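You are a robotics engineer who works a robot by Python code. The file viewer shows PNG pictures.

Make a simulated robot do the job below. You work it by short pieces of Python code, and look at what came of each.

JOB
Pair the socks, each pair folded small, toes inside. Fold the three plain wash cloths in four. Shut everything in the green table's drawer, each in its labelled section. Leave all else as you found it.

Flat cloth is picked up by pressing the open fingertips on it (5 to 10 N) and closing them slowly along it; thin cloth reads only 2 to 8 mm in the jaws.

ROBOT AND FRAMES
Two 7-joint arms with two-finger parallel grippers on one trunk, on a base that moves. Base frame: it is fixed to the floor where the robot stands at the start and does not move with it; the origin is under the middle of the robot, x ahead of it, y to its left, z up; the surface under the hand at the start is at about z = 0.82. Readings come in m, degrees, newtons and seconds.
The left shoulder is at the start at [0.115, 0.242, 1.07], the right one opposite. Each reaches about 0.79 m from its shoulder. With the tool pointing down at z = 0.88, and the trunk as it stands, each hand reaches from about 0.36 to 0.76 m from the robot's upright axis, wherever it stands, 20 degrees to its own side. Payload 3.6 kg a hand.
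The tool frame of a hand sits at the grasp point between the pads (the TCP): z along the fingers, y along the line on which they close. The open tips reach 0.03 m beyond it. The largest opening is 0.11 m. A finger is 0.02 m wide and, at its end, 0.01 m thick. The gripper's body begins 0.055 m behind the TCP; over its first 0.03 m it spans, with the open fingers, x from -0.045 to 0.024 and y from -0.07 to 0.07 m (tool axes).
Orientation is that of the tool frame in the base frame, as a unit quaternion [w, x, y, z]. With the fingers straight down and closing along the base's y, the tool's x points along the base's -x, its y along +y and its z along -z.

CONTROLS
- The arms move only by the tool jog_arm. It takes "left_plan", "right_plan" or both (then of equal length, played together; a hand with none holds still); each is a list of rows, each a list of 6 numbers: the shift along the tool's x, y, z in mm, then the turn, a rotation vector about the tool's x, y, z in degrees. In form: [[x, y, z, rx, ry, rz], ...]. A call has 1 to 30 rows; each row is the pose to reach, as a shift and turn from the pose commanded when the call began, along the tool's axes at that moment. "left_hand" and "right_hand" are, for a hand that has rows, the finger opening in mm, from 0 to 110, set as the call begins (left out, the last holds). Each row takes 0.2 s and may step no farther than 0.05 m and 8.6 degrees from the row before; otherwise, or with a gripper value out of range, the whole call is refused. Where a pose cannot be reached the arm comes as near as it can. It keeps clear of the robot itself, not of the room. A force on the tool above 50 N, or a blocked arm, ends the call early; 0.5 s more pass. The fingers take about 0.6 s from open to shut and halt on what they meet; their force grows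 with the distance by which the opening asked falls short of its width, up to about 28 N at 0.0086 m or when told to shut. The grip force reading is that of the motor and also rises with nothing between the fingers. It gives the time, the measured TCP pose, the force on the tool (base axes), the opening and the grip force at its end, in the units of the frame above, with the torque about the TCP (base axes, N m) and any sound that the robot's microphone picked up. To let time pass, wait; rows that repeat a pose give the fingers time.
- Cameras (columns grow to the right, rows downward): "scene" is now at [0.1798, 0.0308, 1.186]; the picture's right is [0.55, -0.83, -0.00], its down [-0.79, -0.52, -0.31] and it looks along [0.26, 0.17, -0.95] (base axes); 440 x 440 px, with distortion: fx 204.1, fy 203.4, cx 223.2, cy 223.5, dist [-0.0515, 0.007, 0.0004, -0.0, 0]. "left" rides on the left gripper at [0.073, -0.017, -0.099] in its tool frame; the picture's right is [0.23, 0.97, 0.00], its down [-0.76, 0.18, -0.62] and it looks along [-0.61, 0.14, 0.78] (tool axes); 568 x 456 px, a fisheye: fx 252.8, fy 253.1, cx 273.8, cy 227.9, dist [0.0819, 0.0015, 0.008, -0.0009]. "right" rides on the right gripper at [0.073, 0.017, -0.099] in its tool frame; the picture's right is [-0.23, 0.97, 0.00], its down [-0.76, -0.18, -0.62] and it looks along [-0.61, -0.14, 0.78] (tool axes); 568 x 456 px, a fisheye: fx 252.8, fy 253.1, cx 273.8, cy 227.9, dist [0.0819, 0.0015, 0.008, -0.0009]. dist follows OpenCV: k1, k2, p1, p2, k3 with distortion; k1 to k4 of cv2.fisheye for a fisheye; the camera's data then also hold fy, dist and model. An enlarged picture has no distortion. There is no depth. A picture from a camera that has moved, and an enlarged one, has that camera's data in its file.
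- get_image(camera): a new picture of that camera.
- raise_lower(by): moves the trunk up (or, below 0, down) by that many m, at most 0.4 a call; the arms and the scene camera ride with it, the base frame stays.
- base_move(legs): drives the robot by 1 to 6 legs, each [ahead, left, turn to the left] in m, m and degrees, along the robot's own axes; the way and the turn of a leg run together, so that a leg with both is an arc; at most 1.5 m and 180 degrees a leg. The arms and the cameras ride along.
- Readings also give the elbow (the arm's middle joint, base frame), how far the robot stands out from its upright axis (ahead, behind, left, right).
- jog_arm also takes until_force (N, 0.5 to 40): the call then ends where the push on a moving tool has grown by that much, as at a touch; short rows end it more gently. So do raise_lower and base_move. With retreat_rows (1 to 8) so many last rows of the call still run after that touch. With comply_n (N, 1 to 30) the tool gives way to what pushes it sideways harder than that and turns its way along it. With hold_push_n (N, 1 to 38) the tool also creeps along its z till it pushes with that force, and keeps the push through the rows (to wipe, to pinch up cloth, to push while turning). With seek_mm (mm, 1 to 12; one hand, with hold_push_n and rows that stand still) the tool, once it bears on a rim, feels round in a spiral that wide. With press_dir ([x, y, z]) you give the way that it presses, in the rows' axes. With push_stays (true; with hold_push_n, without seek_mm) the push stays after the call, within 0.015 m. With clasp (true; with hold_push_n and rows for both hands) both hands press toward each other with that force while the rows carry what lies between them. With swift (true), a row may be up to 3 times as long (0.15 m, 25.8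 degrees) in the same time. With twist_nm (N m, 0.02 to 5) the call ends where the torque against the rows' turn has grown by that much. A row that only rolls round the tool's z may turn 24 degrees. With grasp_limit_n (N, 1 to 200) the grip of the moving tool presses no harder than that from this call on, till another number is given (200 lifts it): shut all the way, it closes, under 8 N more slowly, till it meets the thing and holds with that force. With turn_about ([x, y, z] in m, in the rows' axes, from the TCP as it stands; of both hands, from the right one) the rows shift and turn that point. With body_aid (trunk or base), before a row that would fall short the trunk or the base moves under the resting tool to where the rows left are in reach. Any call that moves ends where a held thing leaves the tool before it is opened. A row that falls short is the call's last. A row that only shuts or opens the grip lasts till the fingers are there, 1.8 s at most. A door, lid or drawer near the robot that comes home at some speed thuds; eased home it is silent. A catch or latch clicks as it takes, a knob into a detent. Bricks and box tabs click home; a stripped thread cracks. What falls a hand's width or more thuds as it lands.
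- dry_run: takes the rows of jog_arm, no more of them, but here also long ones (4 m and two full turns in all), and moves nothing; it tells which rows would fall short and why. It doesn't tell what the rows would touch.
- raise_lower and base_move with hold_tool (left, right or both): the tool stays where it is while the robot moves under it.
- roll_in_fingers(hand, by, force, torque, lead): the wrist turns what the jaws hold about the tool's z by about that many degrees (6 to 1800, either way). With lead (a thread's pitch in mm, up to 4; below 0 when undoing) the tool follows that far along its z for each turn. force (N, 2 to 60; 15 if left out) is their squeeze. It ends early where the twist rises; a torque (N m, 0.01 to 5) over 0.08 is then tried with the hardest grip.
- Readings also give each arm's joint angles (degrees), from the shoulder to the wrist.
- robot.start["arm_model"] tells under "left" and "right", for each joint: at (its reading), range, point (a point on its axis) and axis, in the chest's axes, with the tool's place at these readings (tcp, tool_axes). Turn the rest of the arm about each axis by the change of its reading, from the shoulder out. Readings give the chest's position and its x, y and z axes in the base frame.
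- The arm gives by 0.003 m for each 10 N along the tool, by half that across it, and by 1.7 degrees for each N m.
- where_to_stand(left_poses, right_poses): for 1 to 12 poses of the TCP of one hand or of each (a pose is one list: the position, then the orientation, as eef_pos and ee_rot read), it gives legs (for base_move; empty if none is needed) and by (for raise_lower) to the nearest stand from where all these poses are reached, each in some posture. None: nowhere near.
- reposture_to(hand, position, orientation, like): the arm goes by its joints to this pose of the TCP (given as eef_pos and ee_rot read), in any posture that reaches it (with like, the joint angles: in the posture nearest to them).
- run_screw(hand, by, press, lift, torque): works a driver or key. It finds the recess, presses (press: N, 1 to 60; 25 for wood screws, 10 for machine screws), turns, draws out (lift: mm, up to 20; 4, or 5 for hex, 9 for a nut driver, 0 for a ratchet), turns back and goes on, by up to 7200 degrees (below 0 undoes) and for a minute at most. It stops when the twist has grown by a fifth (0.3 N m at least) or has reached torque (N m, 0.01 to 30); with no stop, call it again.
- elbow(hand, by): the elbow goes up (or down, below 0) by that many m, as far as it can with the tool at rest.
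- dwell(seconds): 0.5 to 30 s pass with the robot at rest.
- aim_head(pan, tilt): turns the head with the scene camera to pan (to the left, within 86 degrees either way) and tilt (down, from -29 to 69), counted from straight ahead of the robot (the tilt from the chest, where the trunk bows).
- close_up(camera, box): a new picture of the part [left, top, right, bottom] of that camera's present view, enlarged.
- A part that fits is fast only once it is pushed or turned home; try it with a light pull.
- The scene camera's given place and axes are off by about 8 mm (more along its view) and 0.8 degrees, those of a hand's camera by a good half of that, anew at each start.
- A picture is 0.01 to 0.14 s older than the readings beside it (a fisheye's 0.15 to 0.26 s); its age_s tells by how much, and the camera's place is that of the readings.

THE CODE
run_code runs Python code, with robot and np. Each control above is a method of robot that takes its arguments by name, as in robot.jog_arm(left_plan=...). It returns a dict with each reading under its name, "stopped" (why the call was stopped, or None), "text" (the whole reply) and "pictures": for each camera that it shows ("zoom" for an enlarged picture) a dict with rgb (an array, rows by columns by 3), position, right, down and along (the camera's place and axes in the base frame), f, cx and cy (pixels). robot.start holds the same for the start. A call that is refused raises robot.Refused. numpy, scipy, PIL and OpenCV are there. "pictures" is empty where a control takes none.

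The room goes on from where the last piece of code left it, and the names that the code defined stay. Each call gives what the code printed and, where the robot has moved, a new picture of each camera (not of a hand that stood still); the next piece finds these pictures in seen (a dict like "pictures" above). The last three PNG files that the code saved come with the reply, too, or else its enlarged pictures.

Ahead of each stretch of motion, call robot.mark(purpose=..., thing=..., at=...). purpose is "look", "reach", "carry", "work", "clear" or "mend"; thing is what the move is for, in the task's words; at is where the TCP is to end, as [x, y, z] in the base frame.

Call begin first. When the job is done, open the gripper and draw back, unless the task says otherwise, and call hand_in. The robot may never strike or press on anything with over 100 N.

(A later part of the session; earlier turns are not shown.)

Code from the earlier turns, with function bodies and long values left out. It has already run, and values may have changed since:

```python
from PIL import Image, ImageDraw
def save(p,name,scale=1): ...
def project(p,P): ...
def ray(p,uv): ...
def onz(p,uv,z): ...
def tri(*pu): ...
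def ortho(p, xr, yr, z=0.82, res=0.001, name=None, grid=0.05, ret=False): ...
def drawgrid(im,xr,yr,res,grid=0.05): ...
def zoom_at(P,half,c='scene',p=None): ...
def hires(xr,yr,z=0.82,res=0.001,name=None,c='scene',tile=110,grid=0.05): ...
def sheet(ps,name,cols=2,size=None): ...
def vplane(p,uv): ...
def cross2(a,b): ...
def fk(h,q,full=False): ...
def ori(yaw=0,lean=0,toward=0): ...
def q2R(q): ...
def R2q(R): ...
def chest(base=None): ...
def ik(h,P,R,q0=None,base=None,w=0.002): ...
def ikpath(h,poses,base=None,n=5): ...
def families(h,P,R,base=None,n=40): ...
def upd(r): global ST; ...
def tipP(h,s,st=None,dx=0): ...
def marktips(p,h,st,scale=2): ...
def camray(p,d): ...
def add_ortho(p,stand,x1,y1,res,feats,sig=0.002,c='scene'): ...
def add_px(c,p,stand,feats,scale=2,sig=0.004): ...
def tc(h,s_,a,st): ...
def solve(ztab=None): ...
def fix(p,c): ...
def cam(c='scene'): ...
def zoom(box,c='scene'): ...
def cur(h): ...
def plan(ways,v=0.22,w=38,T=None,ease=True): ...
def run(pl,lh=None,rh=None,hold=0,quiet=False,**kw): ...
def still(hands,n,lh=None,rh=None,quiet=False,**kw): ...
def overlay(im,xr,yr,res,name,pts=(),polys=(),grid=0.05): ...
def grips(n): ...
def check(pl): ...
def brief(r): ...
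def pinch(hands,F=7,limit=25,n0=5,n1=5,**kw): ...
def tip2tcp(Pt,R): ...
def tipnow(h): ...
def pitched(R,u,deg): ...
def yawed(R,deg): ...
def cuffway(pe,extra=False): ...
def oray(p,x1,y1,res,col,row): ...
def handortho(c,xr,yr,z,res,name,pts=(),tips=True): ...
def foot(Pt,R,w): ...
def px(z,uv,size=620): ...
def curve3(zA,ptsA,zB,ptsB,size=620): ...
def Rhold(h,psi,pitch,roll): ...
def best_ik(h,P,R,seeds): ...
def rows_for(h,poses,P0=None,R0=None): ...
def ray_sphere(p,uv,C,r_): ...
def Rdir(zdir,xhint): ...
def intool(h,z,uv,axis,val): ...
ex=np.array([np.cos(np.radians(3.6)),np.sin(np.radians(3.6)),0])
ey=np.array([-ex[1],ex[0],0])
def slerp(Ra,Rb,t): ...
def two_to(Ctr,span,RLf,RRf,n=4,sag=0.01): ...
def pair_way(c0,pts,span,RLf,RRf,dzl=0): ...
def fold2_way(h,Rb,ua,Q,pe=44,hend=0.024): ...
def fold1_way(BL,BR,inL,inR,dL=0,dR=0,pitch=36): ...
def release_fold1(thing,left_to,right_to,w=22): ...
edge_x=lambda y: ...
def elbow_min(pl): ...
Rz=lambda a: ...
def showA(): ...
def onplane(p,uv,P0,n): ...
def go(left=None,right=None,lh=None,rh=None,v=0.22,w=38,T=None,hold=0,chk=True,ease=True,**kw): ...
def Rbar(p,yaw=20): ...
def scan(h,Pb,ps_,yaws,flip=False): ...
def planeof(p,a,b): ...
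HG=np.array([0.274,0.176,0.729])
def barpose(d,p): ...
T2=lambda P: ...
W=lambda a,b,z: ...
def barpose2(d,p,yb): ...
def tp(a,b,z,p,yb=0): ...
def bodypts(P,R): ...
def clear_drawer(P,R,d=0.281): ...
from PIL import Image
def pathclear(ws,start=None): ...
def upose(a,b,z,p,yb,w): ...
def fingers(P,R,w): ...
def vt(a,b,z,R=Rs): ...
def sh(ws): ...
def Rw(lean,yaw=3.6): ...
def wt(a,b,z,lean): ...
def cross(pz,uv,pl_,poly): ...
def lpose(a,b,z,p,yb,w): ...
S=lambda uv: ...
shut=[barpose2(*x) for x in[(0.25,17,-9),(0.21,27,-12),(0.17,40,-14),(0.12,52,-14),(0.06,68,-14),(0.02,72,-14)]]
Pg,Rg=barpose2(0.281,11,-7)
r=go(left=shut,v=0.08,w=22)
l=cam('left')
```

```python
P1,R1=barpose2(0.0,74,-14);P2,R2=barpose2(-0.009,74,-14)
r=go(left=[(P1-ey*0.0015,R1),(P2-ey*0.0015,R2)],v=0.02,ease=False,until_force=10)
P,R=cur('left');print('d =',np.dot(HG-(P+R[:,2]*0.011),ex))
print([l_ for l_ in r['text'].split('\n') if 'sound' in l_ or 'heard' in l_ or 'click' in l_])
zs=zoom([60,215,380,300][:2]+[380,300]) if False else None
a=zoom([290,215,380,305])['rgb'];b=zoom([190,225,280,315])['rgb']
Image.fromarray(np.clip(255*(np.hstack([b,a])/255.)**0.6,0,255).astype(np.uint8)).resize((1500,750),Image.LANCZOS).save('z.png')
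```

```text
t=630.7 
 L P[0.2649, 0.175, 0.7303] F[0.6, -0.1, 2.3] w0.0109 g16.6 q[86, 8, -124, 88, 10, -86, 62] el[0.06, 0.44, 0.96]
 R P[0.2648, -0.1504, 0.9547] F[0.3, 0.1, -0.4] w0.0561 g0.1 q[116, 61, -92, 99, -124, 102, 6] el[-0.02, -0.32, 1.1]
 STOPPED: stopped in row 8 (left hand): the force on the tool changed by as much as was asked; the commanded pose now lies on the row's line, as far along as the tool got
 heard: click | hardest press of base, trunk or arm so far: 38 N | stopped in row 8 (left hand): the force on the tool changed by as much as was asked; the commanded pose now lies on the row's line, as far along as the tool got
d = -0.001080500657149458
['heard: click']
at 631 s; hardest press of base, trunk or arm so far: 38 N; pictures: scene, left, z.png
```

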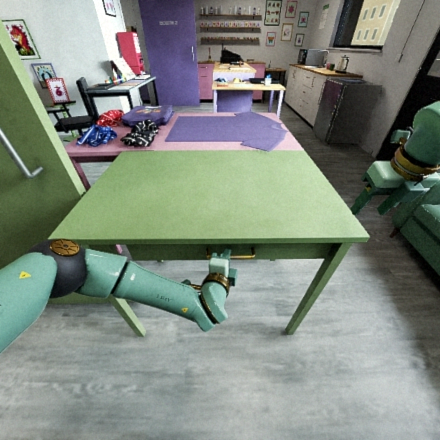

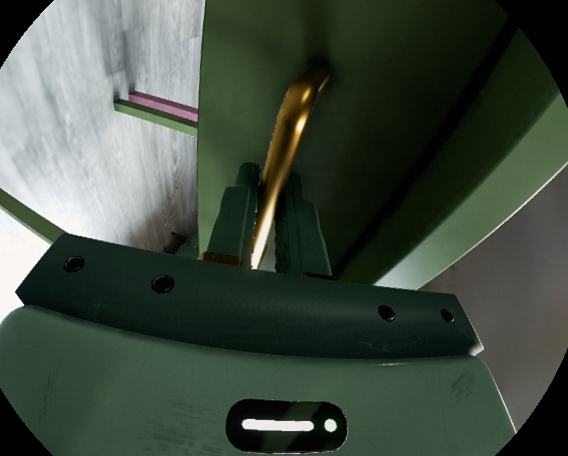

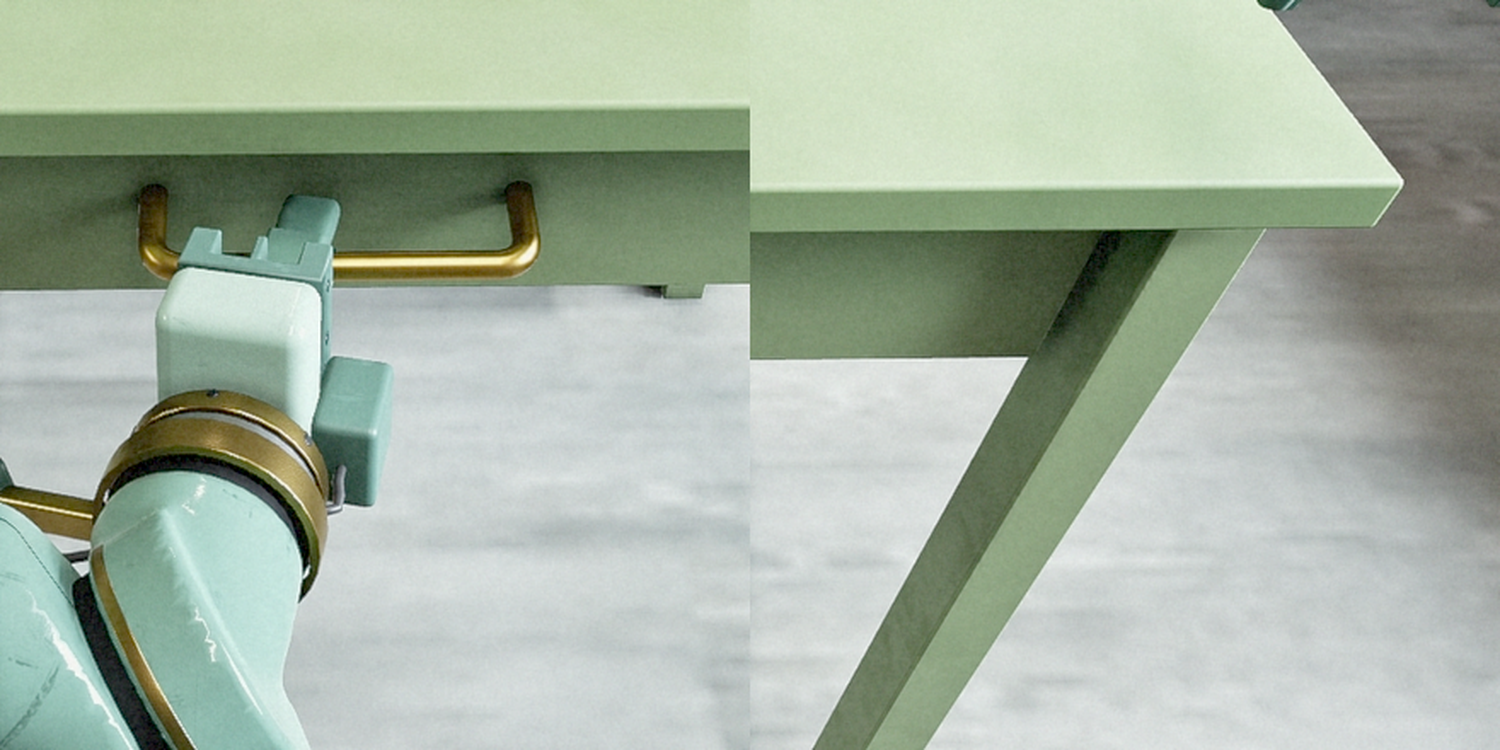

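```python
P,R=cur('left')
wb=[(P-R[:,2]*0.045,R),tp(-0.075,0.03,0.77,58,-10),tp(-0.10,0.10,0.84,40,-5)]
print(check(plan({'left':wb})))
robot.mark(purpose='clear',thing="green table's drawer",at=[float(x) for x in wb[-1][0]])
still(['left'],1,lh=40,quiet=True)
r=go(left=wb,v=0.14,w=30)
p=cam('scene');Image.fromarray(p['rgb']).resize((880,880),Image.LANCZOS).save('s.png')
zh=zoom_at(HG,40);I=Image.fromarray(np.clip(255*(zh['rgb']/255.)**0.6,0,255).astype(np.uint8)).resize((880,880),Image.LANCZOS);D=ImageDraw.Draw(I)
for s in(-0.04,0,0.04):
    u,v=project(zh,HG+ey*s)[0]*2;D.ellipse([u-4,v-4,u+4,v+4],outline=(255,0,0),width=2)
I.save('h.png')
l=cam('left');I=Image.fromarray(l['rgb']).resize((1136,912),Image.LANCZOS);D=ImageDraw.Draw(I)
for s in(-0.04,0,0.04):
    u,v=project(l,HG+ey*s)[0]*2;D.ellipse([u-4,v-4,u+4,v+4],outline=(255,0,0),width=2)
I.save('l.png')
```

```text
True
t=633.7 
 L P[0.1443, 0.2758, 0.8636] F[0.1, -0.3, -0.3] w0.0399 g0.1 q[101, 34, -100, 134, 72, -107, 48] el[0.04, 0.57, 1.05]
 R P[0.2646, -0.151, 0.9545] F[0.3, 0.0, -0.3] w0.0561 g0.1 q[116, 61, -92, 99, -124, 102, 6] el[-0.02, -0.32, 1.1]
 hardest press of base, trunk or arm so far: 38 N
at 634 s; hardest press of base, trunk or arm so far: 38 N; pictures: scene, left, s.png, h.png, l.png
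```

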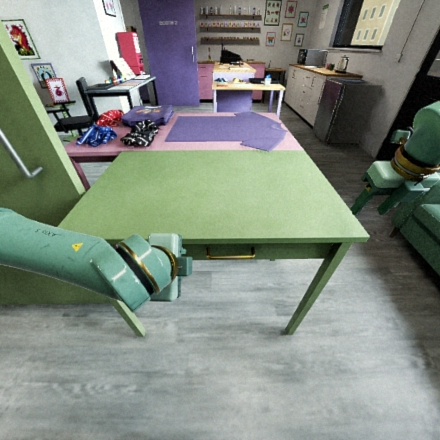

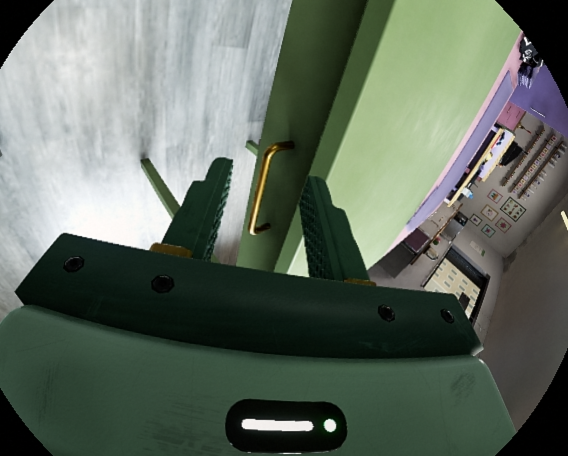

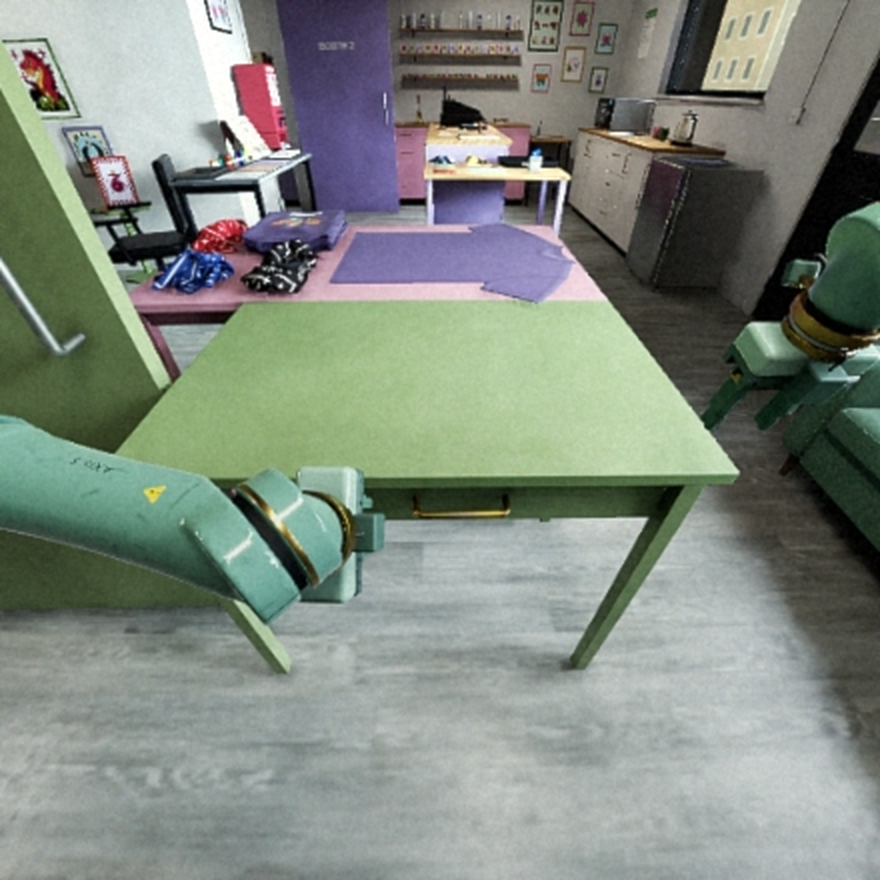

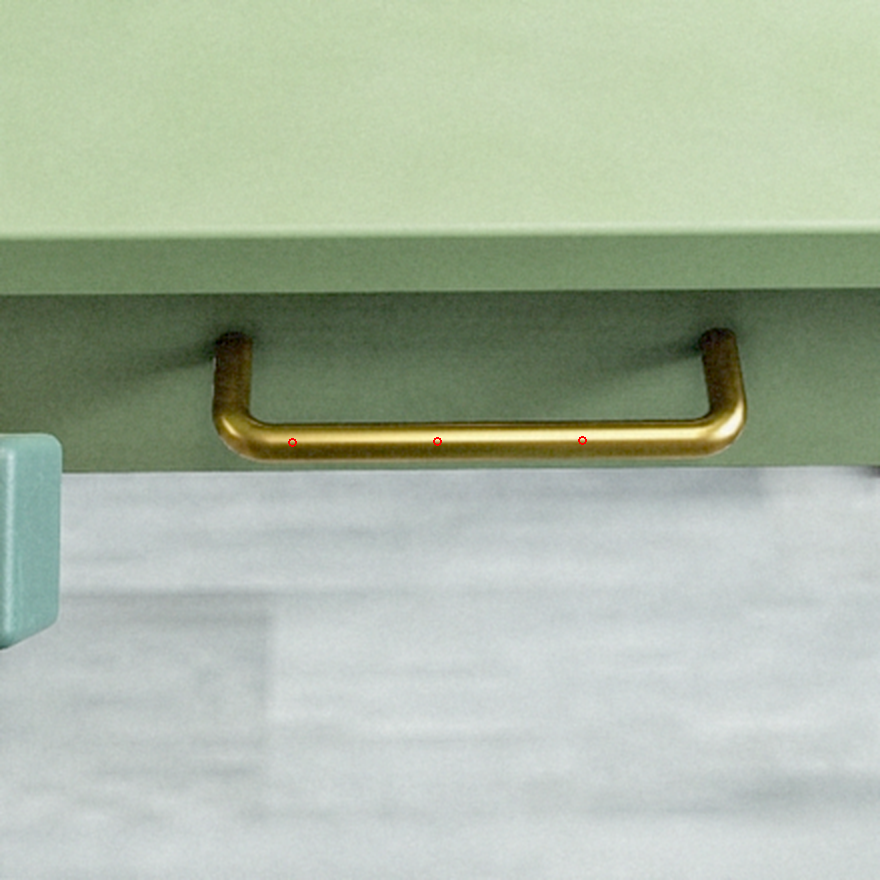

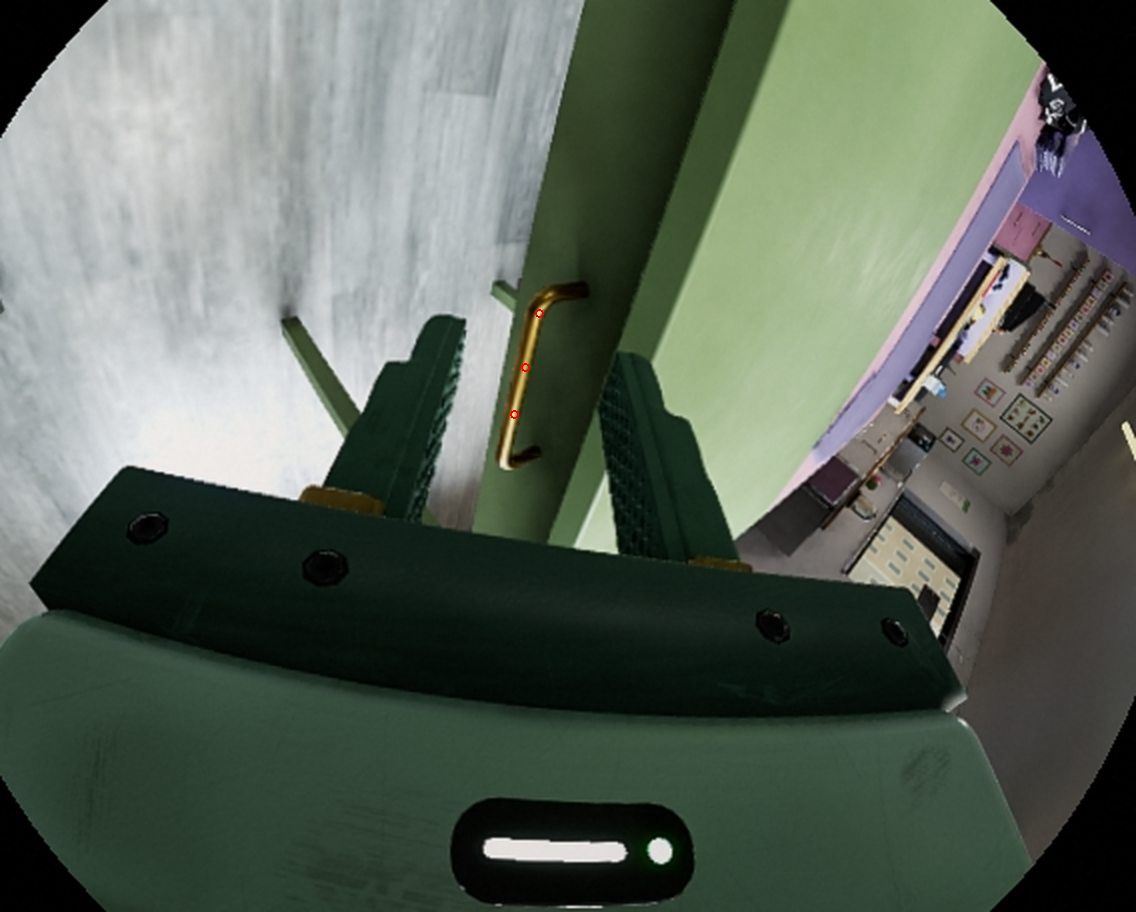

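Request:
hand_in()

```text
Handed in.
```

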